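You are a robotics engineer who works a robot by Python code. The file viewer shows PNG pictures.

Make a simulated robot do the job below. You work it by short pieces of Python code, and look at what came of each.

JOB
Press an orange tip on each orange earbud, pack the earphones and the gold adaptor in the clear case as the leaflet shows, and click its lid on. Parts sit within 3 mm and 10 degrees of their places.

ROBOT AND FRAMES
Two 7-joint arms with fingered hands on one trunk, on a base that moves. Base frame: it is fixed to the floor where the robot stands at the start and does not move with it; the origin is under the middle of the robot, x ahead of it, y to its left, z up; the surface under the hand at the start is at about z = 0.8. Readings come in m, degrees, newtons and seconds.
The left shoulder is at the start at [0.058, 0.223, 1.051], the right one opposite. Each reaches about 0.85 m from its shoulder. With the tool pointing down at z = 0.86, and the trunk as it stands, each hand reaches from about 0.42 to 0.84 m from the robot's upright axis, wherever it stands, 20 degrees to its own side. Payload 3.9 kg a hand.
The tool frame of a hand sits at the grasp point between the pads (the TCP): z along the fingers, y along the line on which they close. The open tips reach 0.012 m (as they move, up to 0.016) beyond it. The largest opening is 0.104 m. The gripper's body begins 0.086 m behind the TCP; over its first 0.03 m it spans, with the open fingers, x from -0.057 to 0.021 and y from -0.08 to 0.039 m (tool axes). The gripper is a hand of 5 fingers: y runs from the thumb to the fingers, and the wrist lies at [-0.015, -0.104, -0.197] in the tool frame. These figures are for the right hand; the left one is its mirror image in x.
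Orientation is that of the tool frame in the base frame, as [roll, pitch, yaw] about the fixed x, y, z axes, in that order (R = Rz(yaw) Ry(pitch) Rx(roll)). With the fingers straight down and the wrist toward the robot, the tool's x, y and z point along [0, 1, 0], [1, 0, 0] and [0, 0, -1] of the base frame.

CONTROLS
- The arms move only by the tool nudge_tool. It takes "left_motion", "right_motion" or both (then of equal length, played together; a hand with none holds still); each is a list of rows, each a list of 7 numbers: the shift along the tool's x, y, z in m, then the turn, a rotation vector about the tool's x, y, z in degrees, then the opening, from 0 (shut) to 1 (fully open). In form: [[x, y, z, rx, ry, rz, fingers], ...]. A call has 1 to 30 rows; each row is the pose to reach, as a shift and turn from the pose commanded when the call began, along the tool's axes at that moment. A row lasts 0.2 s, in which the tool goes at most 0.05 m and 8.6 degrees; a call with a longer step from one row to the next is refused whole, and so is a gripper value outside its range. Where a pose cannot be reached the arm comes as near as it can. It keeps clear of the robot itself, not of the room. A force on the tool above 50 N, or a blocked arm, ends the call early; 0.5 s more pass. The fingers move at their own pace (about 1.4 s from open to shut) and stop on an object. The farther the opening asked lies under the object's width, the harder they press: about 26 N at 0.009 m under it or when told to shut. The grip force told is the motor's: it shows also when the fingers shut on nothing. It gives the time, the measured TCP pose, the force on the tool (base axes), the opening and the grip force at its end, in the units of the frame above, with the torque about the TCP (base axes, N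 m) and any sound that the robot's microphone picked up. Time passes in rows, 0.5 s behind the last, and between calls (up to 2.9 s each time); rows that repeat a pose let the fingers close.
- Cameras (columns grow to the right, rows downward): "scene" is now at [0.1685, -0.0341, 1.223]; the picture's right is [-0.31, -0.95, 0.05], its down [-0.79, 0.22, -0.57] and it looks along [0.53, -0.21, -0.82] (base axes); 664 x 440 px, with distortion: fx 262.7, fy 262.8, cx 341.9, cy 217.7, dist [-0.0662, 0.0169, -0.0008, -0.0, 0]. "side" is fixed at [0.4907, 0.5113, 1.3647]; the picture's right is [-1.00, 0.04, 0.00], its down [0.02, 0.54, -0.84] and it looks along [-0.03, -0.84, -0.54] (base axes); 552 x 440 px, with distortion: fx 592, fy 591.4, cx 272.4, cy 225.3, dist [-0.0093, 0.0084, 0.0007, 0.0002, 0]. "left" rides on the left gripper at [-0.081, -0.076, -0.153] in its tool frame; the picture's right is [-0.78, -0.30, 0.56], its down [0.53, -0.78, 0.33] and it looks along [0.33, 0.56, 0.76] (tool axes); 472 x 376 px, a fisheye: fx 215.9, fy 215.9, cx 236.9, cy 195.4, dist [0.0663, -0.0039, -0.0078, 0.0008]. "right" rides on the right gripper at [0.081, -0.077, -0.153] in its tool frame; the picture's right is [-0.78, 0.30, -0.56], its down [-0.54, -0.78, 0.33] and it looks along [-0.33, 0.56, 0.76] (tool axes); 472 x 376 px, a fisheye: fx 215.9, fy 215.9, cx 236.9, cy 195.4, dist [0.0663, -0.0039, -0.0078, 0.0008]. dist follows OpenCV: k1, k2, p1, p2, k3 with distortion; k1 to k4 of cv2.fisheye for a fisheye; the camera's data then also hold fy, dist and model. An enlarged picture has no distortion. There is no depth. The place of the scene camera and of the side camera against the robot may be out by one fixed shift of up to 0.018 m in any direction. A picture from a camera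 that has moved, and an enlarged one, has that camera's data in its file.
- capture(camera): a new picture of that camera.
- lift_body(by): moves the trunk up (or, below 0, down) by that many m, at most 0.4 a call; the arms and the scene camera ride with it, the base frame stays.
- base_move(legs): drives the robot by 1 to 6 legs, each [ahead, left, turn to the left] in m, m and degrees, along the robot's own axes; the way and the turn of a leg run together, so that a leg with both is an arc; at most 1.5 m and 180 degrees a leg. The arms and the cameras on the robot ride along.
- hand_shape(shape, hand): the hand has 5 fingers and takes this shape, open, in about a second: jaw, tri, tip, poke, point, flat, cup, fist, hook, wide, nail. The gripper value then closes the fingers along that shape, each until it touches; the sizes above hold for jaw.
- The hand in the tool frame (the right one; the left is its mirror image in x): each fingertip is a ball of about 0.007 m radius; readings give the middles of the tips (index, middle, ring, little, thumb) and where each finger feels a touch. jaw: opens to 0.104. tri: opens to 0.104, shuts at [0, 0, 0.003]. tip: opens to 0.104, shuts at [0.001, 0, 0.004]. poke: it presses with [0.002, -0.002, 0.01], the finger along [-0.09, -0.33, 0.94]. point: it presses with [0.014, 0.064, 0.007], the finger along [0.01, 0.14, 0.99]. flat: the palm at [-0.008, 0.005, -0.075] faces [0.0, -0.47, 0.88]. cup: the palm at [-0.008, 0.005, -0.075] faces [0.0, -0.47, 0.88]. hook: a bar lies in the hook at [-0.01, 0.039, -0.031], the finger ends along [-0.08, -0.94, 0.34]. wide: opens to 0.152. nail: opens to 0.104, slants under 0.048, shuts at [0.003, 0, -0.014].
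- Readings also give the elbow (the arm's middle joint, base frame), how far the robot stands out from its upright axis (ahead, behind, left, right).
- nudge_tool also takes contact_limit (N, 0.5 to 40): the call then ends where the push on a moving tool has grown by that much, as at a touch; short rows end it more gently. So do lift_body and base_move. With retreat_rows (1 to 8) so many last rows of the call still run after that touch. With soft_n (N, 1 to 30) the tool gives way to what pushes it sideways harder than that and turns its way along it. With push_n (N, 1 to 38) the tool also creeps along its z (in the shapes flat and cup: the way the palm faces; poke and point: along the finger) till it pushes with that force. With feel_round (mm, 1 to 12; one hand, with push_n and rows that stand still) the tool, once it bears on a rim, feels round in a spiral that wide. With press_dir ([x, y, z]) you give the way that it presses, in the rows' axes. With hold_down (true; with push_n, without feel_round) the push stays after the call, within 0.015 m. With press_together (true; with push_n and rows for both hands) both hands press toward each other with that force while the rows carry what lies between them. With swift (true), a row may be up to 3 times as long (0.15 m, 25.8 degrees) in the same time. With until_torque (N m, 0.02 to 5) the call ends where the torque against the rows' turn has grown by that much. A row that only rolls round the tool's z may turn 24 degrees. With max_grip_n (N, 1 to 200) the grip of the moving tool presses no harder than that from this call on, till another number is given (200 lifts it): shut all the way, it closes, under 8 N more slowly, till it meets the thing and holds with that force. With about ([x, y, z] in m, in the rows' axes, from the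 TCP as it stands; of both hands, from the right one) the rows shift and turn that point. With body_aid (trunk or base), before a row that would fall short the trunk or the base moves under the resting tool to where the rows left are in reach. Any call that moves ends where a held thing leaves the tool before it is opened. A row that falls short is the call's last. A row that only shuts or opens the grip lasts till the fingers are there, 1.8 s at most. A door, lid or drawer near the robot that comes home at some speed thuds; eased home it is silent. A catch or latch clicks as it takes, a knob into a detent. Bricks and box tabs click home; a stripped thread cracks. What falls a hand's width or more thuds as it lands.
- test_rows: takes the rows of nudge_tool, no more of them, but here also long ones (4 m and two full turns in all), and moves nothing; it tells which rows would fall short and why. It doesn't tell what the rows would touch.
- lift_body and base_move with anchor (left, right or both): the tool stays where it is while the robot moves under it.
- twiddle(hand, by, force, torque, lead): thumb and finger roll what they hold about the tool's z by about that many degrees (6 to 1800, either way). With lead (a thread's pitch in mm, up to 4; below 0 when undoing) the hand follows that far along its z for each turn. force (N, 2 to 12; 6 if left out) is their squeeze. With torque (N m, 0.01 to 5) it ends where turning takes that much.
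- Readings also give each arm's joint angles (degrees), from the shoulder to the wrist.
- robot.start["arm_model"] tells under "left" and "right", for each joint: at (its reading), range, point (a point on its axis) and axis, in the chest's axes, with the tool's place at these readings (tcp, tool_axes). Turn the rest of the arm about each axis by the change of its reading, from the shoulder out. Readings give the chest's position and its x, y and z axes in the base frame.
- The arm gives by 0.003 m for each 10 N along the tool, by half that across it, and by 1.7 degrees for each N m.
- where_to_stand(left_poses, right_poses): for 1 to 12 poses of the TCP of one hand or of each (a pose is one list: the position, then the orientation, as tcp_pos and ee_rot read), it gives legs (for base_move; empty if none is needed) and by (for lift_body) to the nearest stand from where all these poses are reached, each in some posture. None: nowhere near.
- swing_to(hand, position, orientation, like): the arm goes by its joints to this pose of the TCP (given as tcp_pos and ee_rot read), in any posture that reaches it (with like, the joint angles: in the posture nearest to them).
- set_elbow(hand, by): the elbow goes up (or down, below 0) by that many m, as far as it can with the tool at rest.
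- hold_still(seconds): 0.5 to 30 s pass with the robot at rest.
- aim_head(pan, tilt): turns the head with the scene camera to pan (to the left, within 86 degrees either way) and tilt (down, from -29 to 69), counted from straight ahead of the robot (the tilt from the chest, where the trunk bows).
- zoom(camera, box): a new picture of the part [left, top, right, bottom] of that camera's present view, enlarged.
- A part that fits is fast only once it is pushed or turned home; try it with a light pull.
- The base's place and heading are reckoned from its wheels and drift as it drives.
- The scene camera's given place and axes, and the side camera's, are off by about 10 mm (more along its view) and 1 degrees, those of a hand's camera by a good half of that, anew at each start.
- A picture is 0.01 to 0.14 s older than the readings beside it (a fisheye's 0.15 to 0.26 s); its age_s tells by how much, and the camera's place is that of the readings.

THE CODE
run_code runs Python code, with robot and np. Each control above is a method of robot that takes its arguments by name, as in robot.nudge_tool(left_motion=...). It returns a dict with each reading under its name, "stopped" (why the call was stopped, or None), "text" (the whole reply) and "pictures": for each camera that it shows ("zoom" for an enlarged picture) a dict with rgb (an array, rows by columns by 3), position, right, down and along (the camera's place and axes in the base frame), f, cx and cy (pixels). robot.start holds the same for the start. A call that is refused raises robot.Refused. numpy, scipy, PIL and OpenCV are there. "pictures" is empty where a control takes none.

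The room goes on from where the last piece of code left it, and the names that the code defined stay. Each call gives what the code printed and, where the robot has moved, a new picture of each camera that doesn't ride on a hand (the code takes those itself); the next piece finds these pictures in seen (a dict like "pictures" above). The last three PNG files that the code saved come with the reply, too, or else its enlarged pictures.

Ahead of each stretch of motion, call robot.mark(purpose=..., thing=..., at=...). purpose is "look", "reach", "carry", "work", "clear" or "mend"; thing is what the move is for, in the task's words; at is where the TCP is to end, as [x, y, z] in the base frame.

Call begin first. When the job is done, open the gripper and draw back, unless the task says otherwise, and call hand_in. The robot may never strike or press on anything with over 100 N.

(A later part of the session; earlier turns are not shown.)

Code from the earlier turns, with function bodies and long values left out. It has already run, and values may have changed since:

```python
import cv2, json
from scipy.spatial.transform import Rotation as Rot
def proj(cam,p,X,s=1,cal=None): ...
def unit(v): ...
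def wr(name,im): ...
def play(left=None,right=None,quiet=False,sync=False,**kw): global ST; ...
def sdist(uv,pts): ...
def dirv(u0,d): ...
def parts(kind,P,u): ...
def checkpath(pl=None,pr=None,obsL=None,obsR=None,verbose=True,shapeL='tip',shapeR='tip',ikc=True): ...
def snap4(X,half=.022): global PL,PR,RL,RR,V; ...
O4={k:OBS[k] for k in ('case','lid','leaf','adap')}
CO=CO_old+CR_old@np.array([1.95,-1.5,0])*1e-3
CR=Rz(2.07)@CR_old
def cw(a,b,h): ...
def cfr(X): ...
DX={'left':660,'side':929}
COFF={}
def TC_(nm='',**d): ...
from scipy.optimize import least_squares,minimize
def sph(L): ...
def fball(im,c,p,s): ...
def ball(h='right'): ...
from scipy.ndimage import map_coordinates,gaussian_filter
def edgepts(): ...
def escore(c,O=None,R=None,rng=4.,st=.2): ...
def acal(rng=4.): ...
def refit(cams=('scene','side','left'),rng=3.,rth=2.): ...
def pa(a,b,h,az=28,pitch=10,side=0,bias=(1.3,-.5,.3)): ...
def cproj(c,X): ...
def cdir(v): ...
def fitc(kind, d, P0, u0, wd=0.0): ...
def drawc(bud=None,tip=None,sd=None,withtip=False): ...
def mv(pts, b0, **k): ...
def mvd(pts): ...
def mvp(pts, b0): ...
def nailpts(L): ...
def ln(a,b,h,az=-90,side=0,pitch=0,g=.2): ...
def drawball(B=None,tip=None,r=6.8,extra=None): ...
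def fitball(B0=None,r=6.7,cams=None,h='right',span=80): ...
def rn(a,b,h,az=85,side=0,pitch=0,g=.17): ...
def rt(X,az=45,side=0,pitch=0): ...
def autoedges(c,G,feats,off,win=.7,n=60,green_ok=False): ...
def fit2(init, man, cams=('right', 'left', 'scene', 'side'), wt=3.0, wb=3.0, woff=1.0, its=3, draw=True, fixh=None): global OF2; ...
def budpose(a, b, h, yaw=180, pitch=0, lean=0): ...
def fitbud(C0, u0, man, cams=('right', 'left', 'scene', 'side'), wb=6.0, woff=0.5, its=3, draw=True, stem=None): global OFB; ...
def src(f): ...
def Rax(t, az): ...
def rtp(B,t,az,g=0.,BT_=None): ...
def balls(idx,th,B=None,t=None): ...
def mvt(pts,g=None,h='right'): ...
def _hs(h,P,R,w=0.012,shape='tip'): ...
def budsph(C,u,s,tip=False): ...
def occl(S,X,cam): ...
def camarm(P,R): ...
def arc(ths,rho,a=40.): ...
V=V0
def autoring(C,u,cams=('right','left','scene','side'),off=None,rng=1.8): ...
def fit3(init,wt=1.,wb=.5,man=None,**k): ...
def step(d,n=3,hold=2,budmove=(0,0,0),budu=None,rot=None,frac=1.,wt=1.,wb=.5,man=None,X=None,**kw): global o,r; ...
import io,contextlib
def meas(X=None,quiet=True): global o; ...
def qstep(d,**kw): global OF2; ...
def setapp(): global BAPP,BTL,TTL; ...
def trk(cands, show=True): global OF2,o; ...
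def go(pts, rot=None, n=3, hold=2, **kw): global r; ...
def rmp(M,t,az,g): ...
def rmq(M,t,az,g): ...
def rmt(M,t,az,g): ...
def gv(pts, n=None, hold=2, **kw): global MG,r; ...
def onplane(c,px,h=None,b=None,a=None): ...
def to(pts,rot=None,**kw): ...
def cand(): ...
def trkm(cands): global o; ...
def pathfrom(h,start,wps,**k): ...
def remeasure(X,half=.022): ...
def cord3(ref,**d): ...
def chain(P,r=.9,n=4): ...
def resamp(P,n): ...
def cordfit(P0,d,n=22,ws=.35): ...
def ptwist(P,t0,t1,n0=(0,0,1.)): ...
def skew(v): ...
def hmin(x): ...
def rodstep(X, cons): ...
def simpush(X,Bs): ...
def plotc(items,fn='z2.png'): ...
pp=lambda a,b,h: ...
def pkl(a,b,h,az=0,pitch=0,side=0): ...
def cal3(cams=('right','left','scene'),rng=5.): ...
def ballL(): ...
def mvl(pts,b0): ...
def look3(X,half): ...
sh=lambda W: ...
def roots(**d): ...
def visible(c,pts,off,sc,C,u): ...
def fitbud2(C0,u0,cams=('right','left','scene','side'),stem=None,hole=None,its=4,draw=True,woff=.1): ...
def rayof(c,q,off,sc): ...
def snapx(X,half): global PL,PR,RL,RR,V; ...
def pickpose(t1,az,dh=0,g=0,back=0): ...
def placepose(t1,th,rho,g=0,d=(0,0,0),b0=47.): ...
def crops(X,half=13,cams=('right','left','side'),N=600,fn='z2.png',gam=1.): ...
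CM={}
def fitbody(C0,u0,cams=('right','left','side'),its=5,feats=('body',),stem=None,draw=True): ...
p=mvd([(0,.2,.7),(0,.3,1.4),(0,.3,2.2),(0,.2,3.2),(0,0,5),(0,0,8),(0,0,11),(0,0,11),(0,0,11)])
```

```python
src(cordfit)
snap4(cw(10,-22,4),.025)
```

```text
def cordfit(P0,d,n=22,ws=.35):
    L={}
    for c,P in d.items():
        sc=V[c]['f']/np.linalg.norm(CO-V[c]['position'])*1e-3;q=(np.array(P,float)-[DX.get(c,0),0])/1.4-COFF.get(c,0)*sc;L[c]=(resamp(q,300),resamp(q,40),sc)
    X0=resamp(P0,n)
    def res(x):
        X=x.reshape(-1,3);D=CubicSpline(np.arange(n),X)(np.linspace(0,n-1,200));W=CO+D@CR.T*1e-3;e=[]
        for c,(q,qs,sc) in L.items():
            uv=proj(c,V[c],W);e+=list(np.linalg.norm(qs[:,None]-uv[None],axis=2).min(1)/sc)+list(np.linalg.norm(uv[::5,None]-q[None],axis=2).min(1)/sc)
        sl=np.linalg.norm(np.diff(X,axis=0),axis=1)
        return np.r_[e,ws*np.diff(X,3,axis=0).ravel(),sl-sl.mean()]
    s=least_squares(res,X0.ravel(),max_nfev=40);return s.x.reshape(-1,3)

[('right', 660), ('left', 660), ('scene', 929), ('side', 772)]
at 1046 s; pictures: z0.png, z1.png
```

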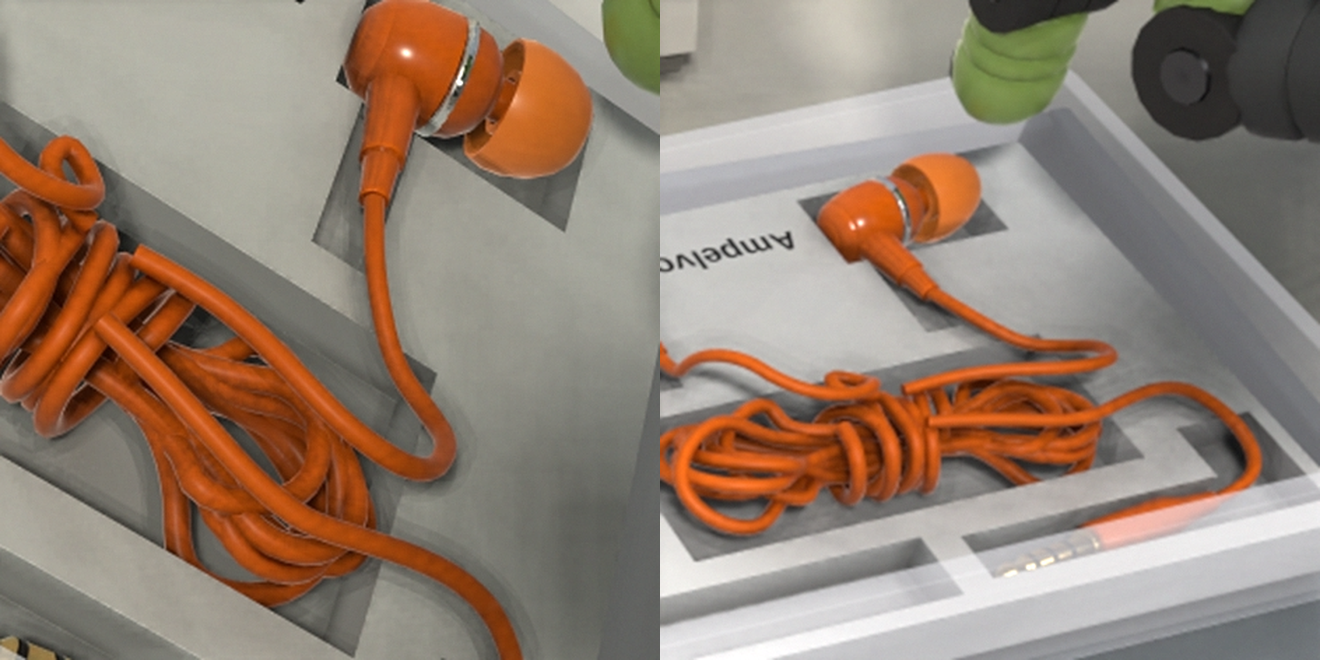

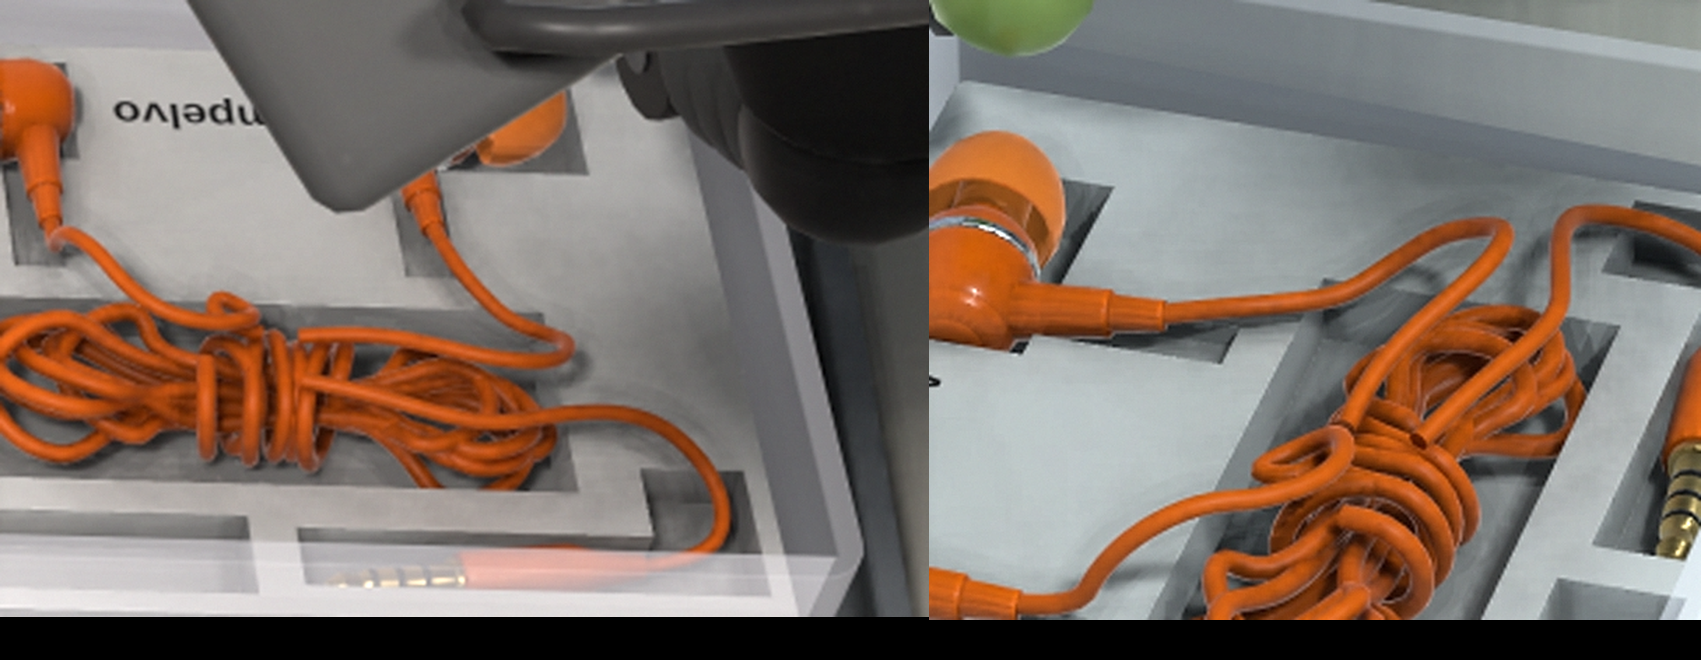

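```python
dL=dict(right=[(137,257),(185,283),(235,318),(280,360),(320,405),(365,445),(405,467),(432,468),(446,450),(437,423),(410,385),(388,340),(377,280),(374,208)],
 left=[(905,388),(950,377),(1000,372),(1050,371),(1090,366),(1111,356),(1100,347),(1070,346),(1035,345),(1000,332),(965,312),(934,293)],
 scene=[(300,336),(360,336),(420,342),(470,352),(520,360),(555,359),(569,349),(558,338),(525,324),(490,300),(460,268),(434,232)],
 side=[(1345,425),(1370,380),(1400,338),(1440,302),(1480,268),(1502,240),(1500,226),(1470,226),(1430,238),(1385,270),(1340,295),(1280,304),(1220,310),(1167,315)])
P0=cord3('right',**dL)
XL=cordfit(P0,dL,n=20);print(XL.round(1),np.linalg.norm(np.diff(XL,axis=0),axis=1).sum())
dP=dict(right=[(102,322),(150,370),(200,425),(260,480),(320,523),(380,545),(440,568),(485,605),(505,650)],
 left=[(930,423),(990,420),(1050,418),(1095,412),(1130,398),(1170,388),(1210,396),(1240,422),(1254,460)],
 scene=[(303,380),(360,392),(420,410),(480,420),(540,416),(600,410),(660,420),(700,455),(722,510)],
 side=[(1418,440),(1465,393),(1520,352),(1555,310),(1560,260),(1568,220),(1605,212),(1660,226),(1700,245)])
cord3('right',**dP);
```

```text
(137, 257) [ 1.8 -3.6  7.2] 0.17
(185, 283) [ 1.6 -7.6  7.8] 0.19
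(235, 318) [  1.  -12.    8.2] 0.18
(280, 360) [ -0.8 -16.    9.2] 0.05
(320, 405) [ -3.6 -19.4  11. ] 0.17
(365, 445) [ -5.1 -23.4  11.8] 0.20
(405, 467) [ -4.3 -27.4  10.8] 0.29
(432, 468) [ -2.1 -30.3   9.2] 0.14
(446, 450) [  1.6 -32.3   6.8] 0.31
(437, 423) [  5.4 -32.4   3.8] 0.24
(410, 385) [  8.7 -30.2   1.8] 0.18
(388, 340) [ 11.  -27.    2.2] 0.24
(377, 280) [ 15.2 -24.4   2.4] 0.22
(374, 208) [ 21.9 -22.4   1.8] 0.29
[[  2.1  -3.7   6.8]
 [  1.8  -6.8   7.5]
 [  1.3  -9.9   8. ]
 [  0.6 -12.9   8.5]
 [ -0.7 -15.7   9.2]
 [ -2.4 -18.2  10.1]
 [ -4.  -20.7  11.1]
 [ -4.9 -23.6  11.6]
 [ -4.7 -26.5  11.2]
 [ -3.4 -29.1  10.3]
 [ -1.4 -30.9   8.9]
 [  1.1 -31.9   7.4]
 [  3.6 -32.    5.6]
 [  5.9 -31.3   3.7]
 [  8.2 -29.8   2.2]
 [ 10.7 -27.8   1.7]
 [ 13.2 -25.9   2. ]
 [ 15.9 -24.3   2.2]
 [ 18.9 -23.1   2.2]
 [ 22.  -22.3   1.7]] 59.41753054650419
(102, 322) [-4.3 -3.2  7.2] 0.25
(150, 370) [-5.5 -7.8  7. ] 0.05
(200, 425) [ -8.1 -12.4   8.2] 0.15
(260, 480) [ -9.4 -18.    8.2] 0.23
(320, 523) [-10.  -23.4   8.2] 0.10
(380, 545) [ -8.8 -28.7   7.6] 0.08
(440, 568) [ -7.8 -34.    7.4] 0.24
(485, 605) [ -6.9 -39.8   4.8] 0.18
(505, 650) [ -9.  -42.6   4.4] 0.45
at 1046 s; pictures: none, as the robot has not moved
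```

```python
with contextlib.redirect_stdout(io.StringIO()): snap4(cw(38,-32,10),.022)
B=fitball(cams=('right','left','side'))
p=mv([(B[0]*.5+19.9,B[1]*.5-19.6,20),(39.8,-39.3,17.5),(39.8,-39.3,16),(39.8,-39.3,16),(39.8,-39.3,16)],B)
checkpath(None,p,None,{'case':O4['case']},shapeL='poke',shapeR='poke',ikc=False)
robot.mark(purpose='mend',thing='left earbud: press it flat with its back at the pocket wall',at=p[-1][0].round(4).tolist())
r=play(right=p)
with contextlib.redirect_stdout(io.StringIO()): snap4(cw(15,5,0),.05)
refit(cams=('side','left'))
snap4(cw(38,-30,5),.022)
B=fitball(cams=('right','left','side'))
CL,uL=fitbody((40,-23.3,.5),(0,-1,.2),feats=('body','sil'),draw=False)
```

```text
ball seen [ 38.5 -34.7  23.9] r 6.7 kin [ 37.3 -34.3  24.1] n {'right': 20, 'left': 21, 'side': 17} rms 0.11
5 rows {'r-case': (4.2, 2), 'r-low': (21.2, 2), 'hands': (142.9, 0)} {'left': [83, 33, -74, 126, 52, -64, 90], 'right': [107, 77, -108, 132, 28, -67, 85]}
right [ 0.4974 -0.329   0.838 ] [161.8  -0.2  77.4] dev mm [-0.1  0.7 -1.3] deg 0.3 F [0.4, -0.1, 0.1] w 0.0 g 0.0
    q [ 106   78 -108  132   26  -66   86] idx [0.0029, 0.0, 0.0031] th [0.0062, -0.0026, -0.041]
  > left_mean force: [0.09, 0.13, -0.62]
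  > right_mean force: [-0.05, 0.06, 0.21]
  > right joints allow a turn about the tool's z of: [100.0, -240.0]
case moved [-0.    0.01 -0.  ] score 163 CH -16.9
offsets right [-1.4 -0.6] (52) | left [0.6 0.6] (71) | scene [-1.4  0. ] (81) | side [0.  0.4] (87)
[('right', 660), ('left', 660), ('scene', 929), ('side', 772)]
ball seen [ 41.2 -40.3  15.4] r 6.7 kin [ 38.9 -38.   15.9] n {'right': 9, 'left': 18, 'side': 13} rms 0.46
n {'right': (69, 24), 'left': (64, 22), 'side': (56, 21)} scale 1.4% tip gap 0.38 doff [ 0.3 -0.1 -0.1 -0.1  0.2  0.3]
bud [ 40.2 -23.9  -0.4] elev 13.1 yaw 3.1 dome centre [ 40.7 -33.3   1.8]
at 1047 s; pictures: scene, side, z0.png, z1.png
```

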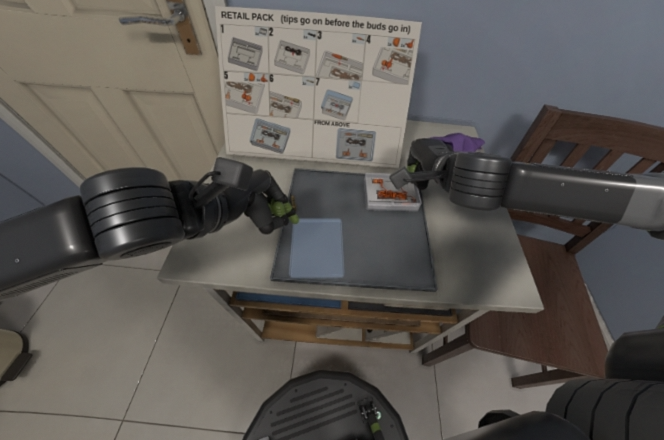

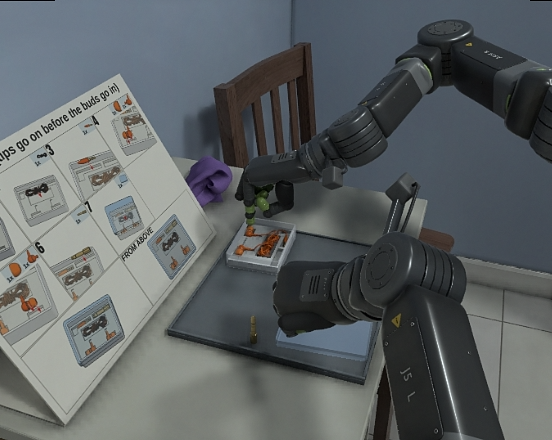

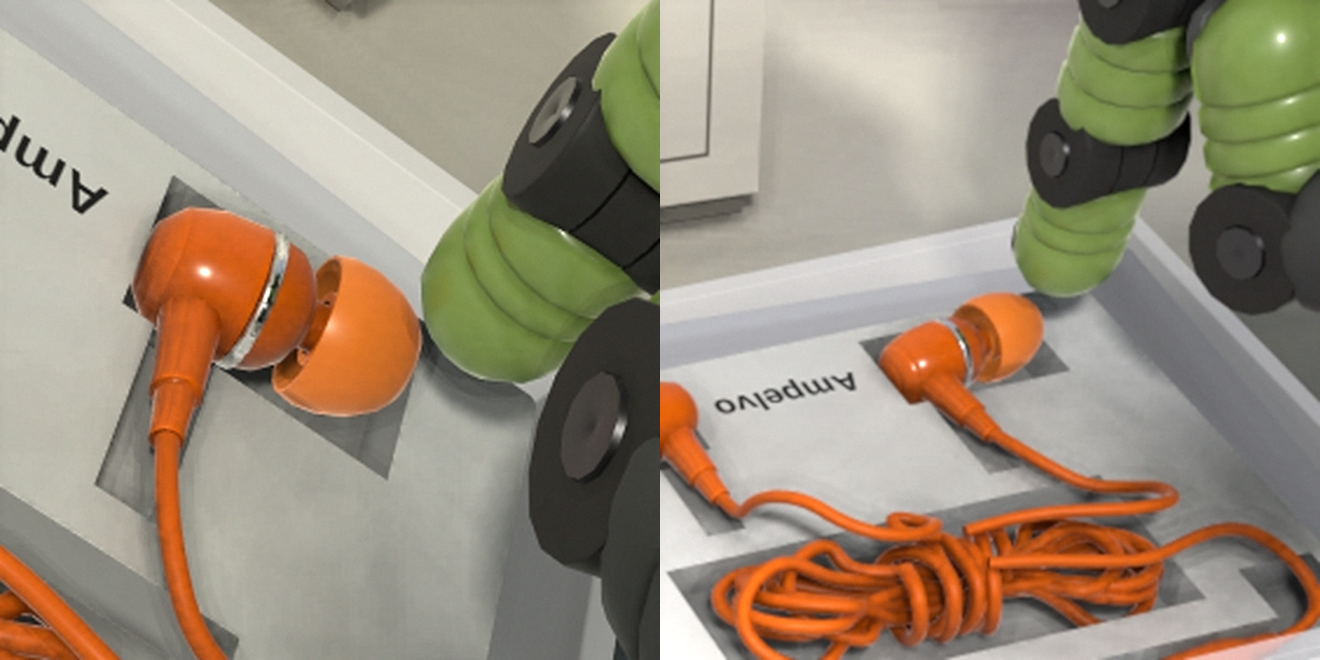

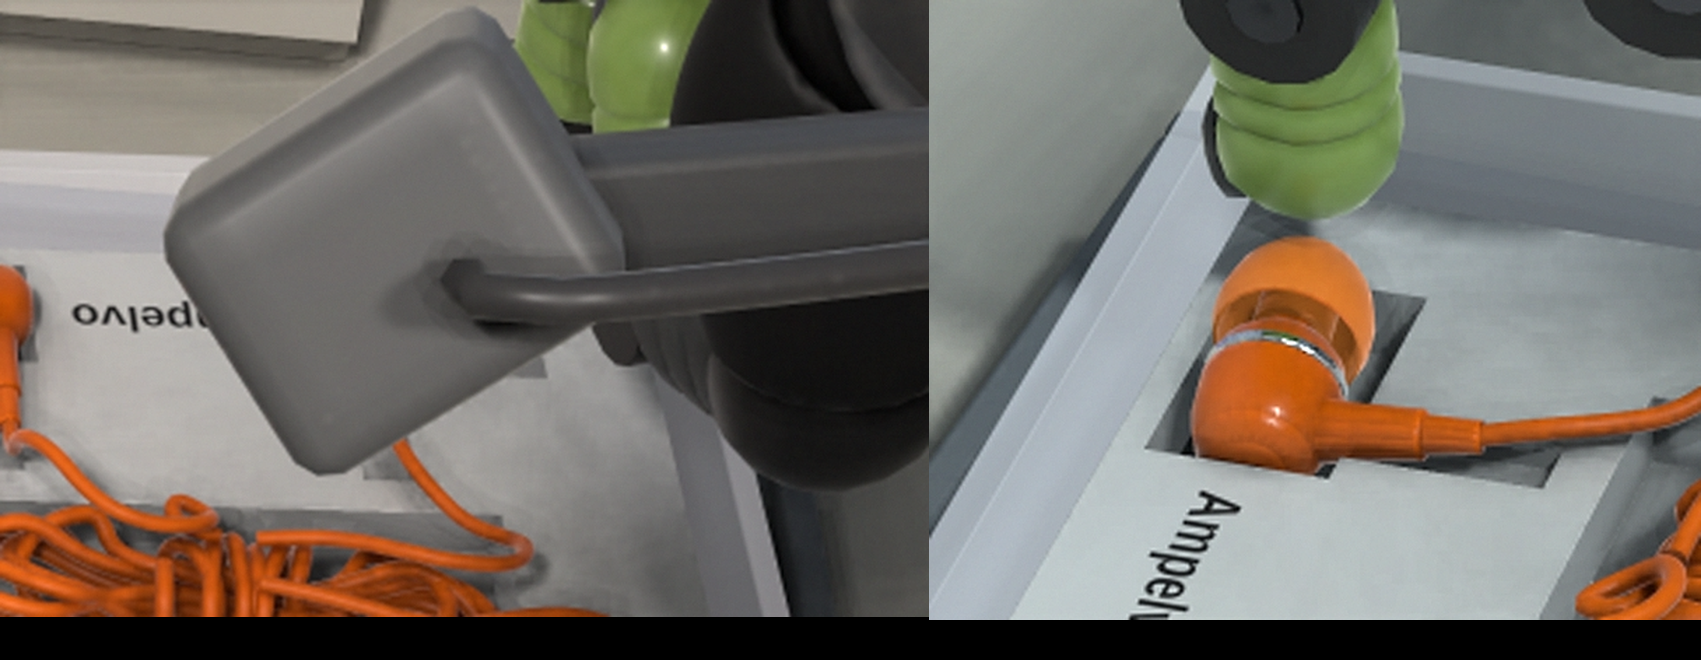

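```python
def calp(c,prs):
    sc=V[c]['f']/np.linalg.norm(CO-V[c]['position'])*1e-3
    d=np.array([((np.array(px,float)-[DX.get(c,0),0])/1.4-proj(c,V[c],cw(*X)[None])[0])/sc for X,px in prs]);print(c,d.round(1).tolist(),'was',COFF[c]);COFF[c]=d.mean(0)
PC1,PC2,PC3=(47.1,-15.5,0),(33,-40.8,0),(16.6,-18.3,0)
calp('right',[(PC1,(173,176)),(PC2,(387,477)),(PC3,(96,483))])
calp('left',[(PC1,(859,342)),(PC2,(1069,371)),(PC3,(990,472))])
calp('side',[(PC1,(1145,447)),(PC2,(1426,297)),(PC3,(1542,487))])
B=fitball(cams=('right','left','side'))
CL,uL=fitbody((40,-23.3,.5),(0,-1,.2),feats=('body','sil'),draw=False)
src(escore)
```

```text
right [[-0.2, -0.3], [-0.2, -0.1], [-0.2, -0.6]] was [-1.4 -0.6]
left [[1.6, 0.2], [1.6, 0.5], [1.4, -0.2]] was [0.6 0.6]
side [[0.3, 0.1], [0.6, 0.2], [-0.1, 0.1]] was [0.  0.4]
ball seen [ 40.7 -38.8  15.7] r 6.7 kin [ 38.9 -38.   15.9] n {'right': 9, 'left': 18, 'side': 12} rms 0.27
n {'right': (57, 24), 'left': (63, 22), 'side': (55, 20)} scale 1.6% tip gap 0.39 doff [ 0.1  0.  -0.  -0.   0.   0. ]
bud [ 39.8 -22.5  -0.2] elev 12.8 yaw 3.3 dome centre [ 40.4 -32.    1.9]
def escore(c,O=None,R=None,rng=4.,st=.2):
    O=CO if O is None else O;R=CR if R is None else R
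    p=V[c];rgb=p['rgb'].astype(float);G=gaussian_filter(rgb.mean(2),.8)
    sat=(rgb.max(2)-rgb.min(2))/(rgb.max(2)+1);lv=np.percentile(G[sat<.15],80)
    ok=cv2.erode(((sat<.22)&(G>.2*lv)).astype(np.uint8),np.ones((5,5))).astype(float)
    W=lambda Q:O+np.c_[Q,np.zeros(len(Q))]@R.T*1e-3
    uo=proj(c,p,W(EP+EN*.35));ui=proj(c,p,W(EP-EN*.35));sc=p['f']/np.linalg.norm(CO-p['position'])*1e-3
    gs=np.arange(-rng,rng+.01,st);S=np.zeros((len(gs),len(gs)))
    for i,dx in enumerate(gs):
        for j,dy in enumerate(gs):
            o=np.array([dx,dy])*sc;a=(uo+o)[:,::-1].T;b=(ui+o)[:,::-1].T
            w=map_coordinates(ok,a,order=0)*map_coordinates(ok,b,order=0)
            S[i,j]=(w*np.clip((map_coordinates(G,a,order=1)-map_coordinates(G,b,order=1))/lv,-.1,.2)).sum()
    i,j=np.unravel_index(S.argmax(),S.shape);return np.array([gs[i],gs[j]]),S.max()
at 1047 s; pictures: none, as the robot has not moved
```

```python
from scipy.interpolate import splprep,splev
def kirch(X,lo,hi,s=.15):
    tck,u=splprep(X.T,s=s,k=5);uu=np.linspace(lo,hi,60);r=np.array(splev(uu,tck)).T;d1=np.array(splev(uu,tck,1)).T;d2=np.array(splev(uu,tck,2)).T
    n=np.linalg.norm(d1,axis=1)[:,None];t=d1/n;kb=np.cross(d1,d2)/n**3
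    A=[];y=[]
    for ri,ti,k in zip(r,t,kb):
        rx=np.array([[0,-ri[2],ri[1]],[ri[2],0,-ri[0]],[-ri[1],ri[0],0]]);A.append(np.c_[ti,rx,-np.eye(3)]);y.append(-k)
    A=np.vstack(A);y=np.concatenate(y);x=np.linalg.lstsq(A,y,rcond=None)[0]
    print('T/EI %.3f /mm -> %.0f deg over 59 mm (GJ=EI)'%(x[0],np.degrees(x[0]*59)),'F/EI',x[1:4].round(4),'resid %.3f of %.3f'%((A@x-y).std(),y.std()));return kb
kb=kirch(XL,.03,.75);print(np.linalg.norm(kb,axis=1)[::4].round(3))
kirch(XL,.03,.97);
t=np.diff(XL,axis=0);t/=np.linalg.norm(t,axis=1)[:,None];ph=np.unwrap(np.arctan2(t[:,1],t[:,0]));print('holonomy',np.degrees((.5*(t[1:,2]+t[:-1,2])*np.diff(ph)).sum()))
```

```text
T/EI -0.009 /mm -> -30 deg over 59 mm (GJ=EI) F/EI [-0.0062  0.006   0.0027] resid 0.026 of 0.049
[0.022 0.035 0.045 0.091 0.041 0.037 0.094 0.148 0.161 0.12  0.097 0.099 0.098 0.083 0.087]
T/EI 0.008 /mm -> 27 deg over 59 mm (GJ=EI) F/EI [-0.0055  0.0057  0.0037] resid 0.029 of 0.049
holonomy -57.06176500094299
at 1047 s; pictures: none, as the robot has not moved
```

```python
b0=B.copy()
pts=[(40.4,-38.7,14.5),(40.2,-38.6,13.4),(40.1,-38.6,12.4),(40,-38.6,11.5),(40,-38.5,10.8),(40,-38.3,10.4),(40,-38.3,10.4),(40,-38.3,10.4)]
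p=mv(pts,b0)
robot.mark(purpose='mend',thing='left earbud: press it flat with its back at the pocket wall',at=p[-1][0].round(4).tolist())
r=play(right=p,contact_limit=3.)
KO=dict(COFF)
snap4(cw(38,-27,2),.022)
```

```text
right [ 0.4969 -0.3283  0.8329] [161.8  -0.2  77.4] dev mm [-0.1  0.7 -1.1] deg 0.3 F [0.4, 0.4, 0.4] w 0.0 g 0.1
    q [ 105   77 -109  132   25  -65   86] idx [0.0029, 0.0, 0.0031] th [0.0062, -0.0026, -0.041]
  > left_mean force: [0.14, -0.6, 0.2]
  > right_mean force: [0.13, 0.04, 0.06]
  > right_touch: [[0.0051, -0.002, 0.0089], -, -, -, -]
  > right joints allow a turn about the tool's z of: [100.0, -240.0]
[('right', 660), ('left', 660), ('scene', 929), ('side', 772)]
at 1049 s; pictures: scene, side, z0.png, z1.png
```

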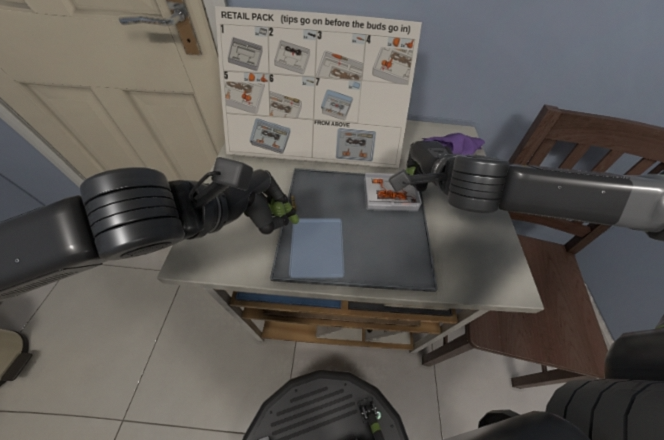

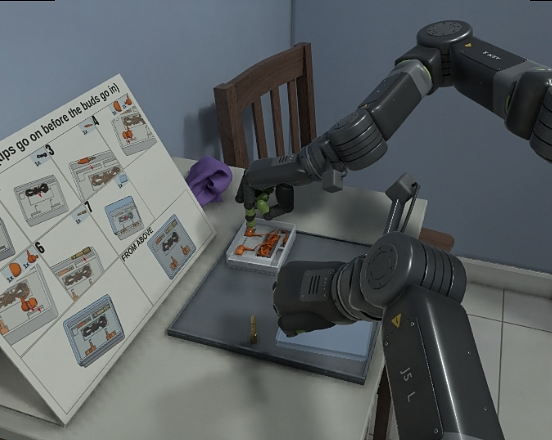

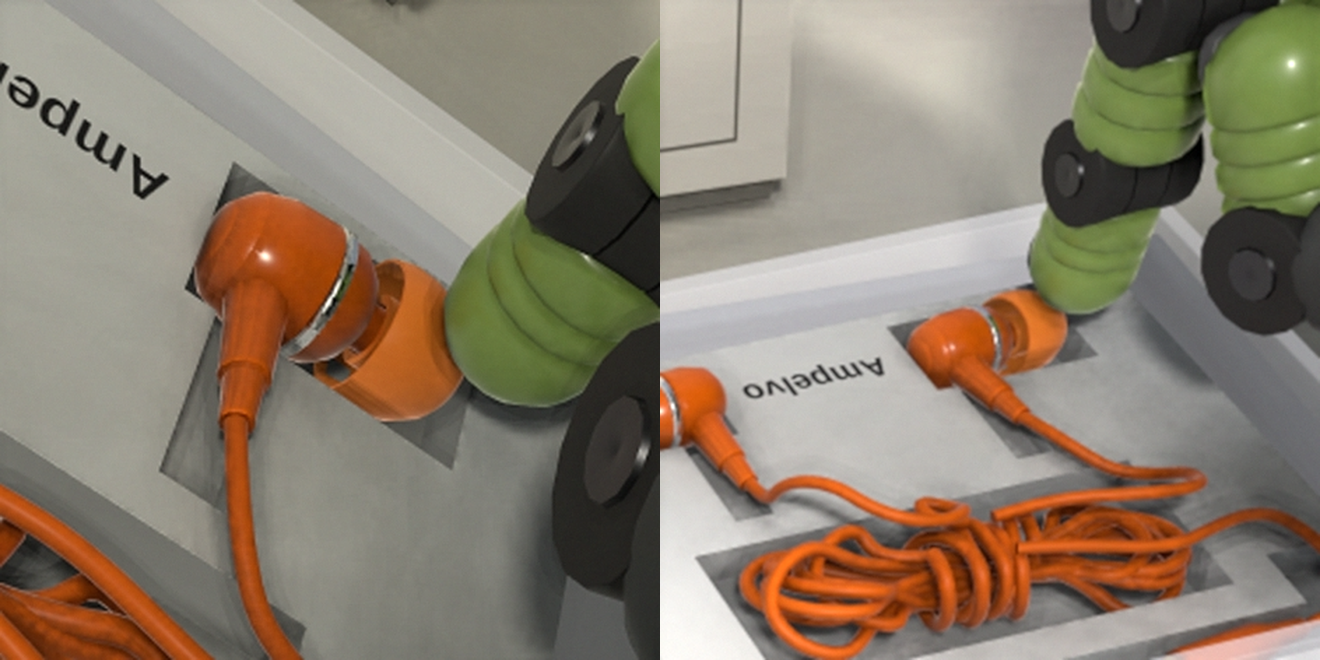

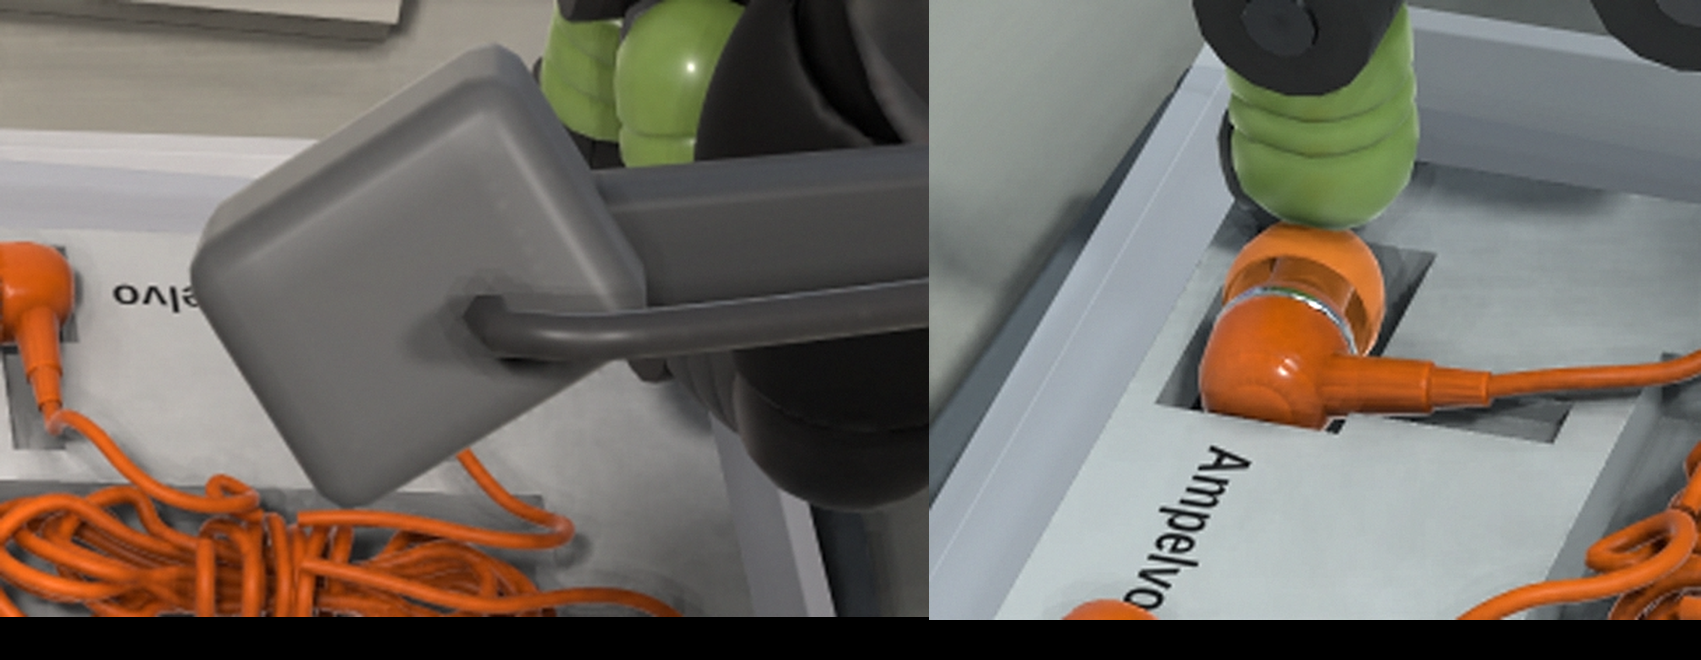

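```python
def cal9(r=None,l=None,s=None,sc=None):
    for c,P in (('right',r),('left',l),('side',s),('scene',sc)):
        if P: calp(c,[(X,p) for X,p in zip((PC1,PC2,PC3),P) if p])
cal9([(232,162),(453,467),(160,471)],[(888,326),(1098,357),(1019,457)],[(1156,403),(1436,253),(1553,443)])
B=fitball((40,-38.3,10.4),cams=('right','left','side'))
CL,uL=fitbody((40,-22.8,-.5),(0,-1,0),stem=dict(right=(234,423),left=(1022,416),side=(1491,385)))
TC_('step',right=(243,365),left=(999,394),side=(1430,380))
```

```text
right [[0.3, -1.0], [0.5, -0.8], [0.5, -1.3]] was [-0.215  -0.3281]
left [[1.7, 0.1], [1.7, 0.7], [1.5, -0.2]] was [1.5061 0.1812]
side [[0.3, 0.1], [0.6, 0.2], [-0.0, 0.1]] was [0.2592 0.0965]
ball seen [ 40.5 -38.8  10.3] r 6.7 kin [ 39.8 -38.5  10.9] n {'right': 3, 'left': 10, 'side': 7} rms 0.14
n {'right': (17, 18), 'left': (17, 17), 'side': (15, 18)} scale -1.4% tip gap 0.00 doff [ 0.1 -0.  -0.1  0.   0.1  0. ]
bud [ 40.  -22.6  -0.5] elev 2.2 yaw 2.5 dome centre [ 40.4 -32.3  -0.1]
stem end [ 22.7 -21.6   1.9] [ 0.  -0.1  0.1 -0.   0.   0.1]
stem elev 8.0 total angle off 8.6
step [ 27.2 -20.6   2.4] [-0.1 -0.   0.1  0.  -0.1 -0. ]
at 1049 s; pictures: z2.png
```

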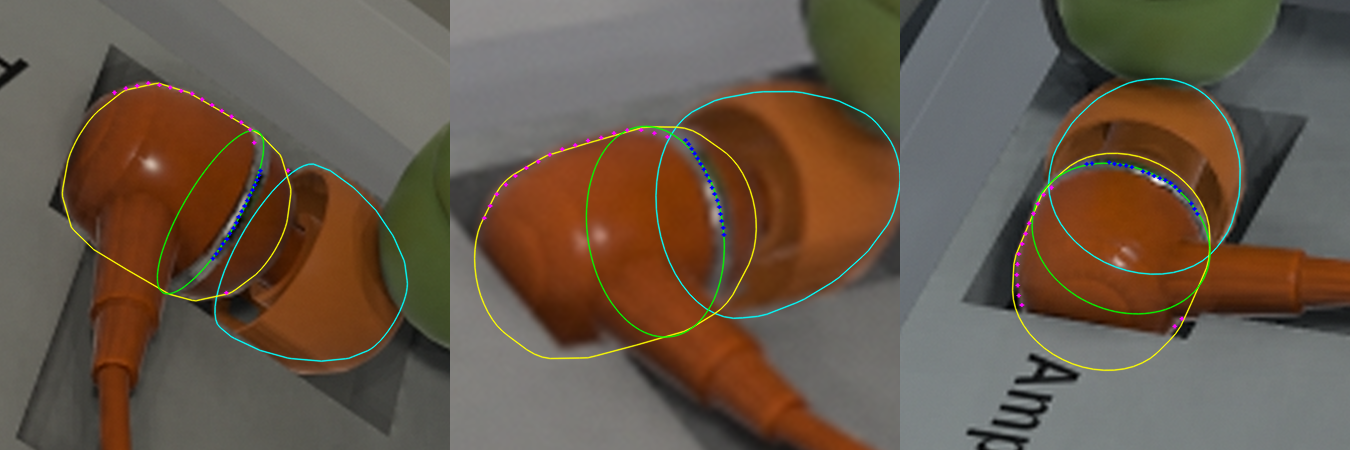

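```python
def skew(v): return np.array([[0,-v[2],v[1]],[v[2],0,-v[0]],[-v[1],v[0],0]])
def lin(X,gj=1.):
    n=len(X);Jend=np.zeros((6,3*n));Jn=np.zeros((n,3,3*n));Ci=np.zeros((3*n,3*n));t=np.gradient(X,axis=0);t/=np.linalg.norm(t,axis=1)[:,None]
    for j in range(n):
        Jend[:3,3*j:3*j+3]=-skew(X[-1]-X[j]);Jend[3:,3*j:3*j+3]=np.eye(3);Ci[3*j:3*j+3,3*j:3*j+3]=3.1*(np.eye(3)+(1/gj-1)*np.outer(t[j],t[j]))
        for i in range(j+1,n): Jn[i,:,3*j:3*j+3]=-skew(X[i]-X[j])
    return Jend,Jn,Ci
Jend,Jn,Ci=lin(XL)
piv=np.array([40,-20,-6.])
def resp(i,d,end=np.zeros(6)):
    A=np.vstack([Jend,Jn[i]]) if i else Jend;y=np.r_[end,d] if i else end;lam=np.linalg.solve(A@Ci@A.T,y);q=Ci@A.T@lam
    F=-lam[:3];M=-lam[3:6];Mp=M+np.cross(XL[-1]-piv,F);Mc=M+np.cross(XL[-1]-np.array([40,-22.5,-.5]),F);D=Jn@q
    return F,Mc,Mp,D,lam[6:]
th=np.radians(10);w=np.array([th,0,0]);F,Mc,Mp,D,_=resp(0,None,np.r_[np.cross(w,XL[-1]-np.array([40,-22.5,-.5])),w]);k10=-Mc[0];print('10 deg tip-down: torque',Mc.round(4),'F',F.round(5))
for i in (5,7,9,11,13):
    for nm,d in (('+a',(1,0,0)),('+b',(0,1,0)),('+h',(0,0,1))):
        F,Mc,Mp,D,f=resp(i,np.array(d,float));print(i,XL[i].round(0),nm,'equiv deg/mm: tipdown %.1f stem-up %.1f yaw(+ = stem to -b) %.1f'%tuple(Mc/k10*10),'F*6',(F*6/k10*10).round(1),'top dh %.2f'%D[7,2],'push %.1f'%(np.linalg.norm(f)*6/k10*10))
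for nm,e in (('hank -b',(0,1,0)),('hank -a',(1,0,0))):
    F,Mc,Mp,D,f=resp(0,None,np.r_[e,0,0,0]);print(nm,(Mc/k10*10).round(1),(F*6/k10*10).round(1))
```

```text
10 deg tip-down: torque [-0.0048  0.0004 -0.0098] F [-0.      0.0003  0.    ]
5 [ -2. -18.  10.] +a equiv deg/mm: tipdown -0.1 stem-up 6.4 yaw(+ = stem to -b) 11.6 F*6 [-0.  -2.8  1.1] top dh 0.25 push 583.6
5 [ -2. -18.  10.] +b equiv deg/mm: tipdown -11.8 stem-up 76.5 yaw(+ = stem to -b) 9.1 F*6 [-53.8 -11.5  24.3] top dh 0.13 push 1882.4
5 [ -2. -18.  10.] +h equiv deg/mm: tipdown -3.9 stem-up 10.9 yaw(+ = stem to -b) -5.1 F*6 [4.6 2.2 0.5] top dh 1.31 push 400.1
7 [ -5. -24.  12.] +a equiv deg/mm: tipdown 3.9 stem-up -15.2 yaw(+ = stem to -b) 10.0 F*6 [13.8 -0.2 -5.4] top dh 0.00 push 397.2
7 [ -5. -24.  12.] +b equiv deg/mm: tipdown -2.6 stem-up 36.5 yaw(+ = stem to -b) 21.3 F*6 [-23.7  -9.2  11.3] top dh 0.00 push 1017.4
7 [ -5. -24.  12.] +h equiv deg/mm: tipdown -5.5 stem-up 18.3 yaw(+ = stem to -b) -4.8 F*6 [-4.6  0.7  3.7] top dh 1.00 push 246.3
9 [ -3. -29.  10.] +a equiv deg/mm: tipdown 3.9 stem-up -79.2 yaw(+ = stem to -b) -88.0 F*6 [ 68.5  29.5 -26.8] top dh 0.41 push 183.6
9 [ -3. -29.  10.] +b equiv deg/mm: tipdown -0.6 stem-up -68.2 yaw(+ = stem to -b) -142.4 F*6 [ 59.3  39.1 -22.9] top dh 0.91 push 342.4
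9 [ -3. -29.  10.] +h equiv deg/mm: tipdown -6.1 stem-up 48.6 yaw(+ = stem to -b) 42.1 F*6 [-29.5 -13.3  13.8] top dh 0.63 push 84.9
11 [  1. -32.   7.] +a equiv deg/mm: tipdown -11.3 stem-up -116.3 yaw(+ = stem to -b) -243.1 F*6 [138.6  75.5 -44.2] top dh 0.75 push 184.1
11 [  1. -32.   7.] +b equiv deg/mm: tipdown -12.5 stem-up -70.1 yaw(+ = stem to -b) -225.3 F*6 [ 87.4  63.1 -27.2] top dh 0.92 push 161.2
11 [  1. -32.   7.] +h equiv deg/mm: tipdown -2.6 stem-up 58.1 yaw(+ = stem to -b) 82.8 F*6 [-45.6 -25.1  18.1] top dh 0.55 push 61.1
13 [  6. -31.   4.] +a equiv deg/mm: tipdown -127.3 stem-up -67.9 yaw(+ = stem to -b) -1195.0 F*6 [586.5 360.4 -81.6] top dh 1.40 push 691.3
13 [  6. -31.   4.] +b equiv deg/mm: tipdown -82.1 stem-up -28.3 yaw(+ = stem to -b) -811.2 F*6 [353.6 237.7 -46.5] top dh 1.23 push 439.6
13 [  6. -31.   4.] +h equiv deg/mm: tipdown 8.1 stem-up 43.6 yaw(+ = stem to -b) 163.3 F*6 [-82.2 -49.1  18.3] top dh 0.72 push 95.6
hank -b [ 3.3 -0.9 16.7] [ 0.4 -2.8 -0.2]
hank -a [-0.4  0.1 -2.2] [-2.7  0.4  0.5]
at 1049 s; pictures: none, as the robot has not moved
```

```python
V0={c:dict(V[c]) for c in V}
p=mvd([(0,.4,0),(0,.8,.05),(0,1.3,.1),(0,1.3,.1),(0,1.3,.1)])
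r=play(right=p,contact_limit=3.)
snap4(cw(38,-27,2),.022)
```

```text
right [ 0.4982 -0.3276  0.8325] [161.8  -0.2  77.4] dev mm [ 0.8  0.1 -1.6] deg 0.3 F [-0.3, -0.1, 1.2] w 0.0 g 0.1
    q [ 105   77 -109  132   25  -65   87] idx [0.0021, 0.0002, 0.0025] th [0.0062, -0.0026, -0.041]
  > left_mean force: [-0.13, -0.23, 0.41]
  > right_mean force: [-0.45, -0.61, 0.51]
  > right_touch: [[0.0032, -0.0011, 0.0091], -, -, -, -]
  > right joints allow a turn about the tool's z of: [100.0, -240.0]
[('right', 660), ('left', 660), ('scene', 929), ('side', 772)]
at 1050 s; pictures: scene, side, z0.png, z1.png
```

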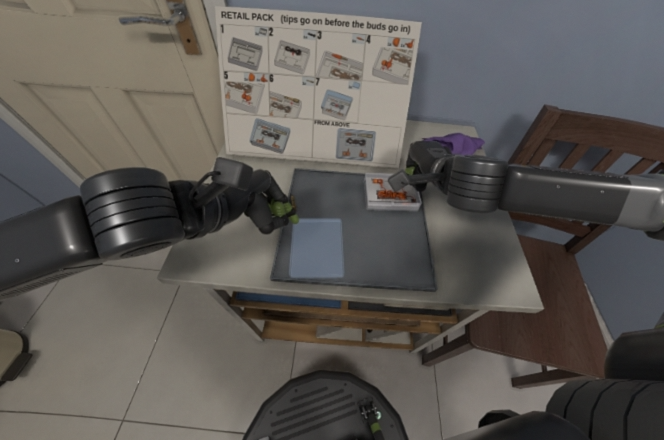

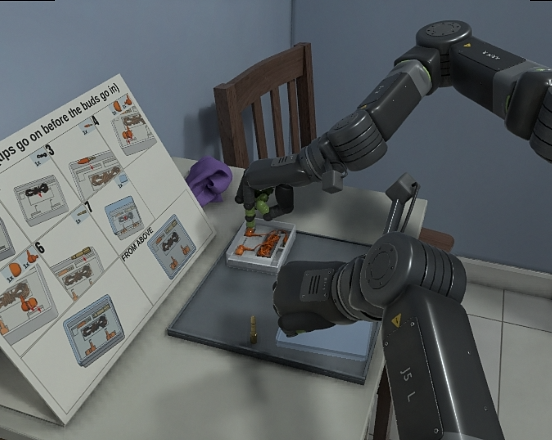

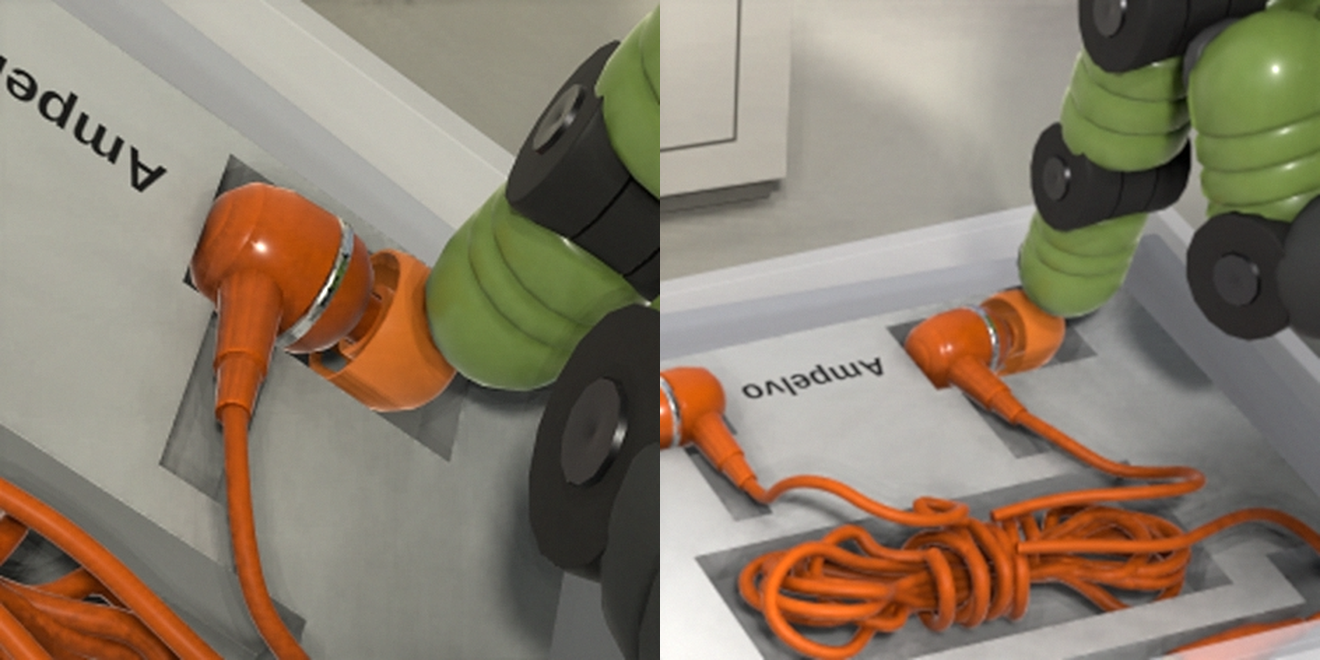

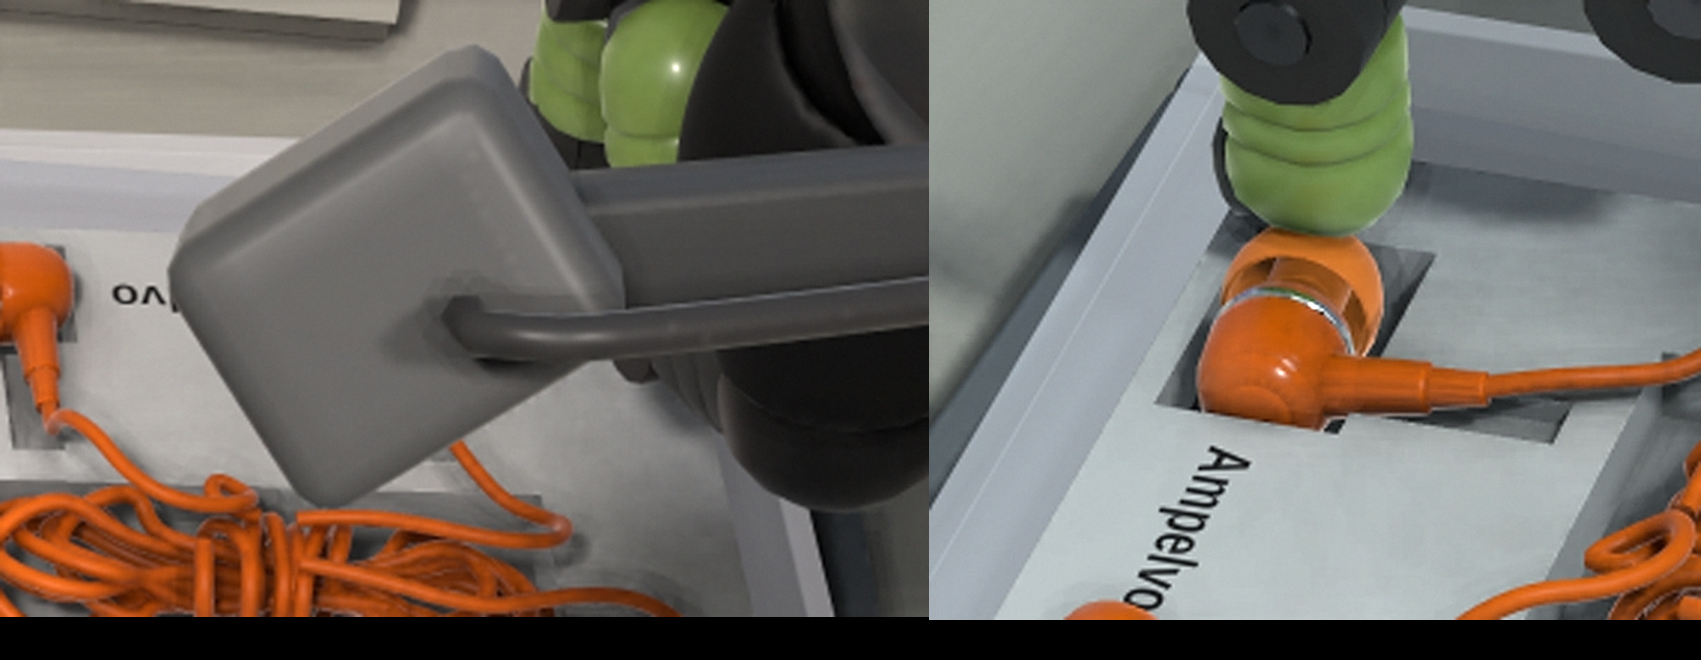

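```python
p=mvd([(0,0,.4),(0,.1,.8),(0,.2,1.2),(0,.3,1.6),(0,.3,2.1),(0,.3,2.7),(0,.2,3.5),(0,0,4.6),(0,-.2,6.2),(0,-.2,8),(0,-.2,8),(0,-.2,8)])
robot.mark(purpose='clear',thing='left earbud',at=p[-1][0].round(4).tolist())
r=play(right=p)
snap4(cw(38,-27,2),.022)
o_,s_=escore('right',rng=3.);print(o_,s_)
```

```text
right [ 0.4971 -0.3278  0.8426] [161.8  -0.2  77.5] dev mm [-0.2  0.1  0.5] deg 0.3 F [-0.1, 0.1, 1.0] w 0.0 g 0.0
    q [ 106   78 -108  132   27  -66   85] idx [0.0023, 0.0011, 0.0025] th [0.0062, -0.0026, -0.041]
  > left_mean force: [-0.11, -0.08, -0.32]
  > right_mean force: [-0.19, 0.13, 0.31]
  > right joints allow a turn about the tool's z of: [100.0, -240.0]
[('right', 660), ('left', 660), ('scene', 929), ('side', 772)]
[0.6 0.6] 12.859800862024183
at 1053 s; pictures: scene, side, z0.png, z1.png
```

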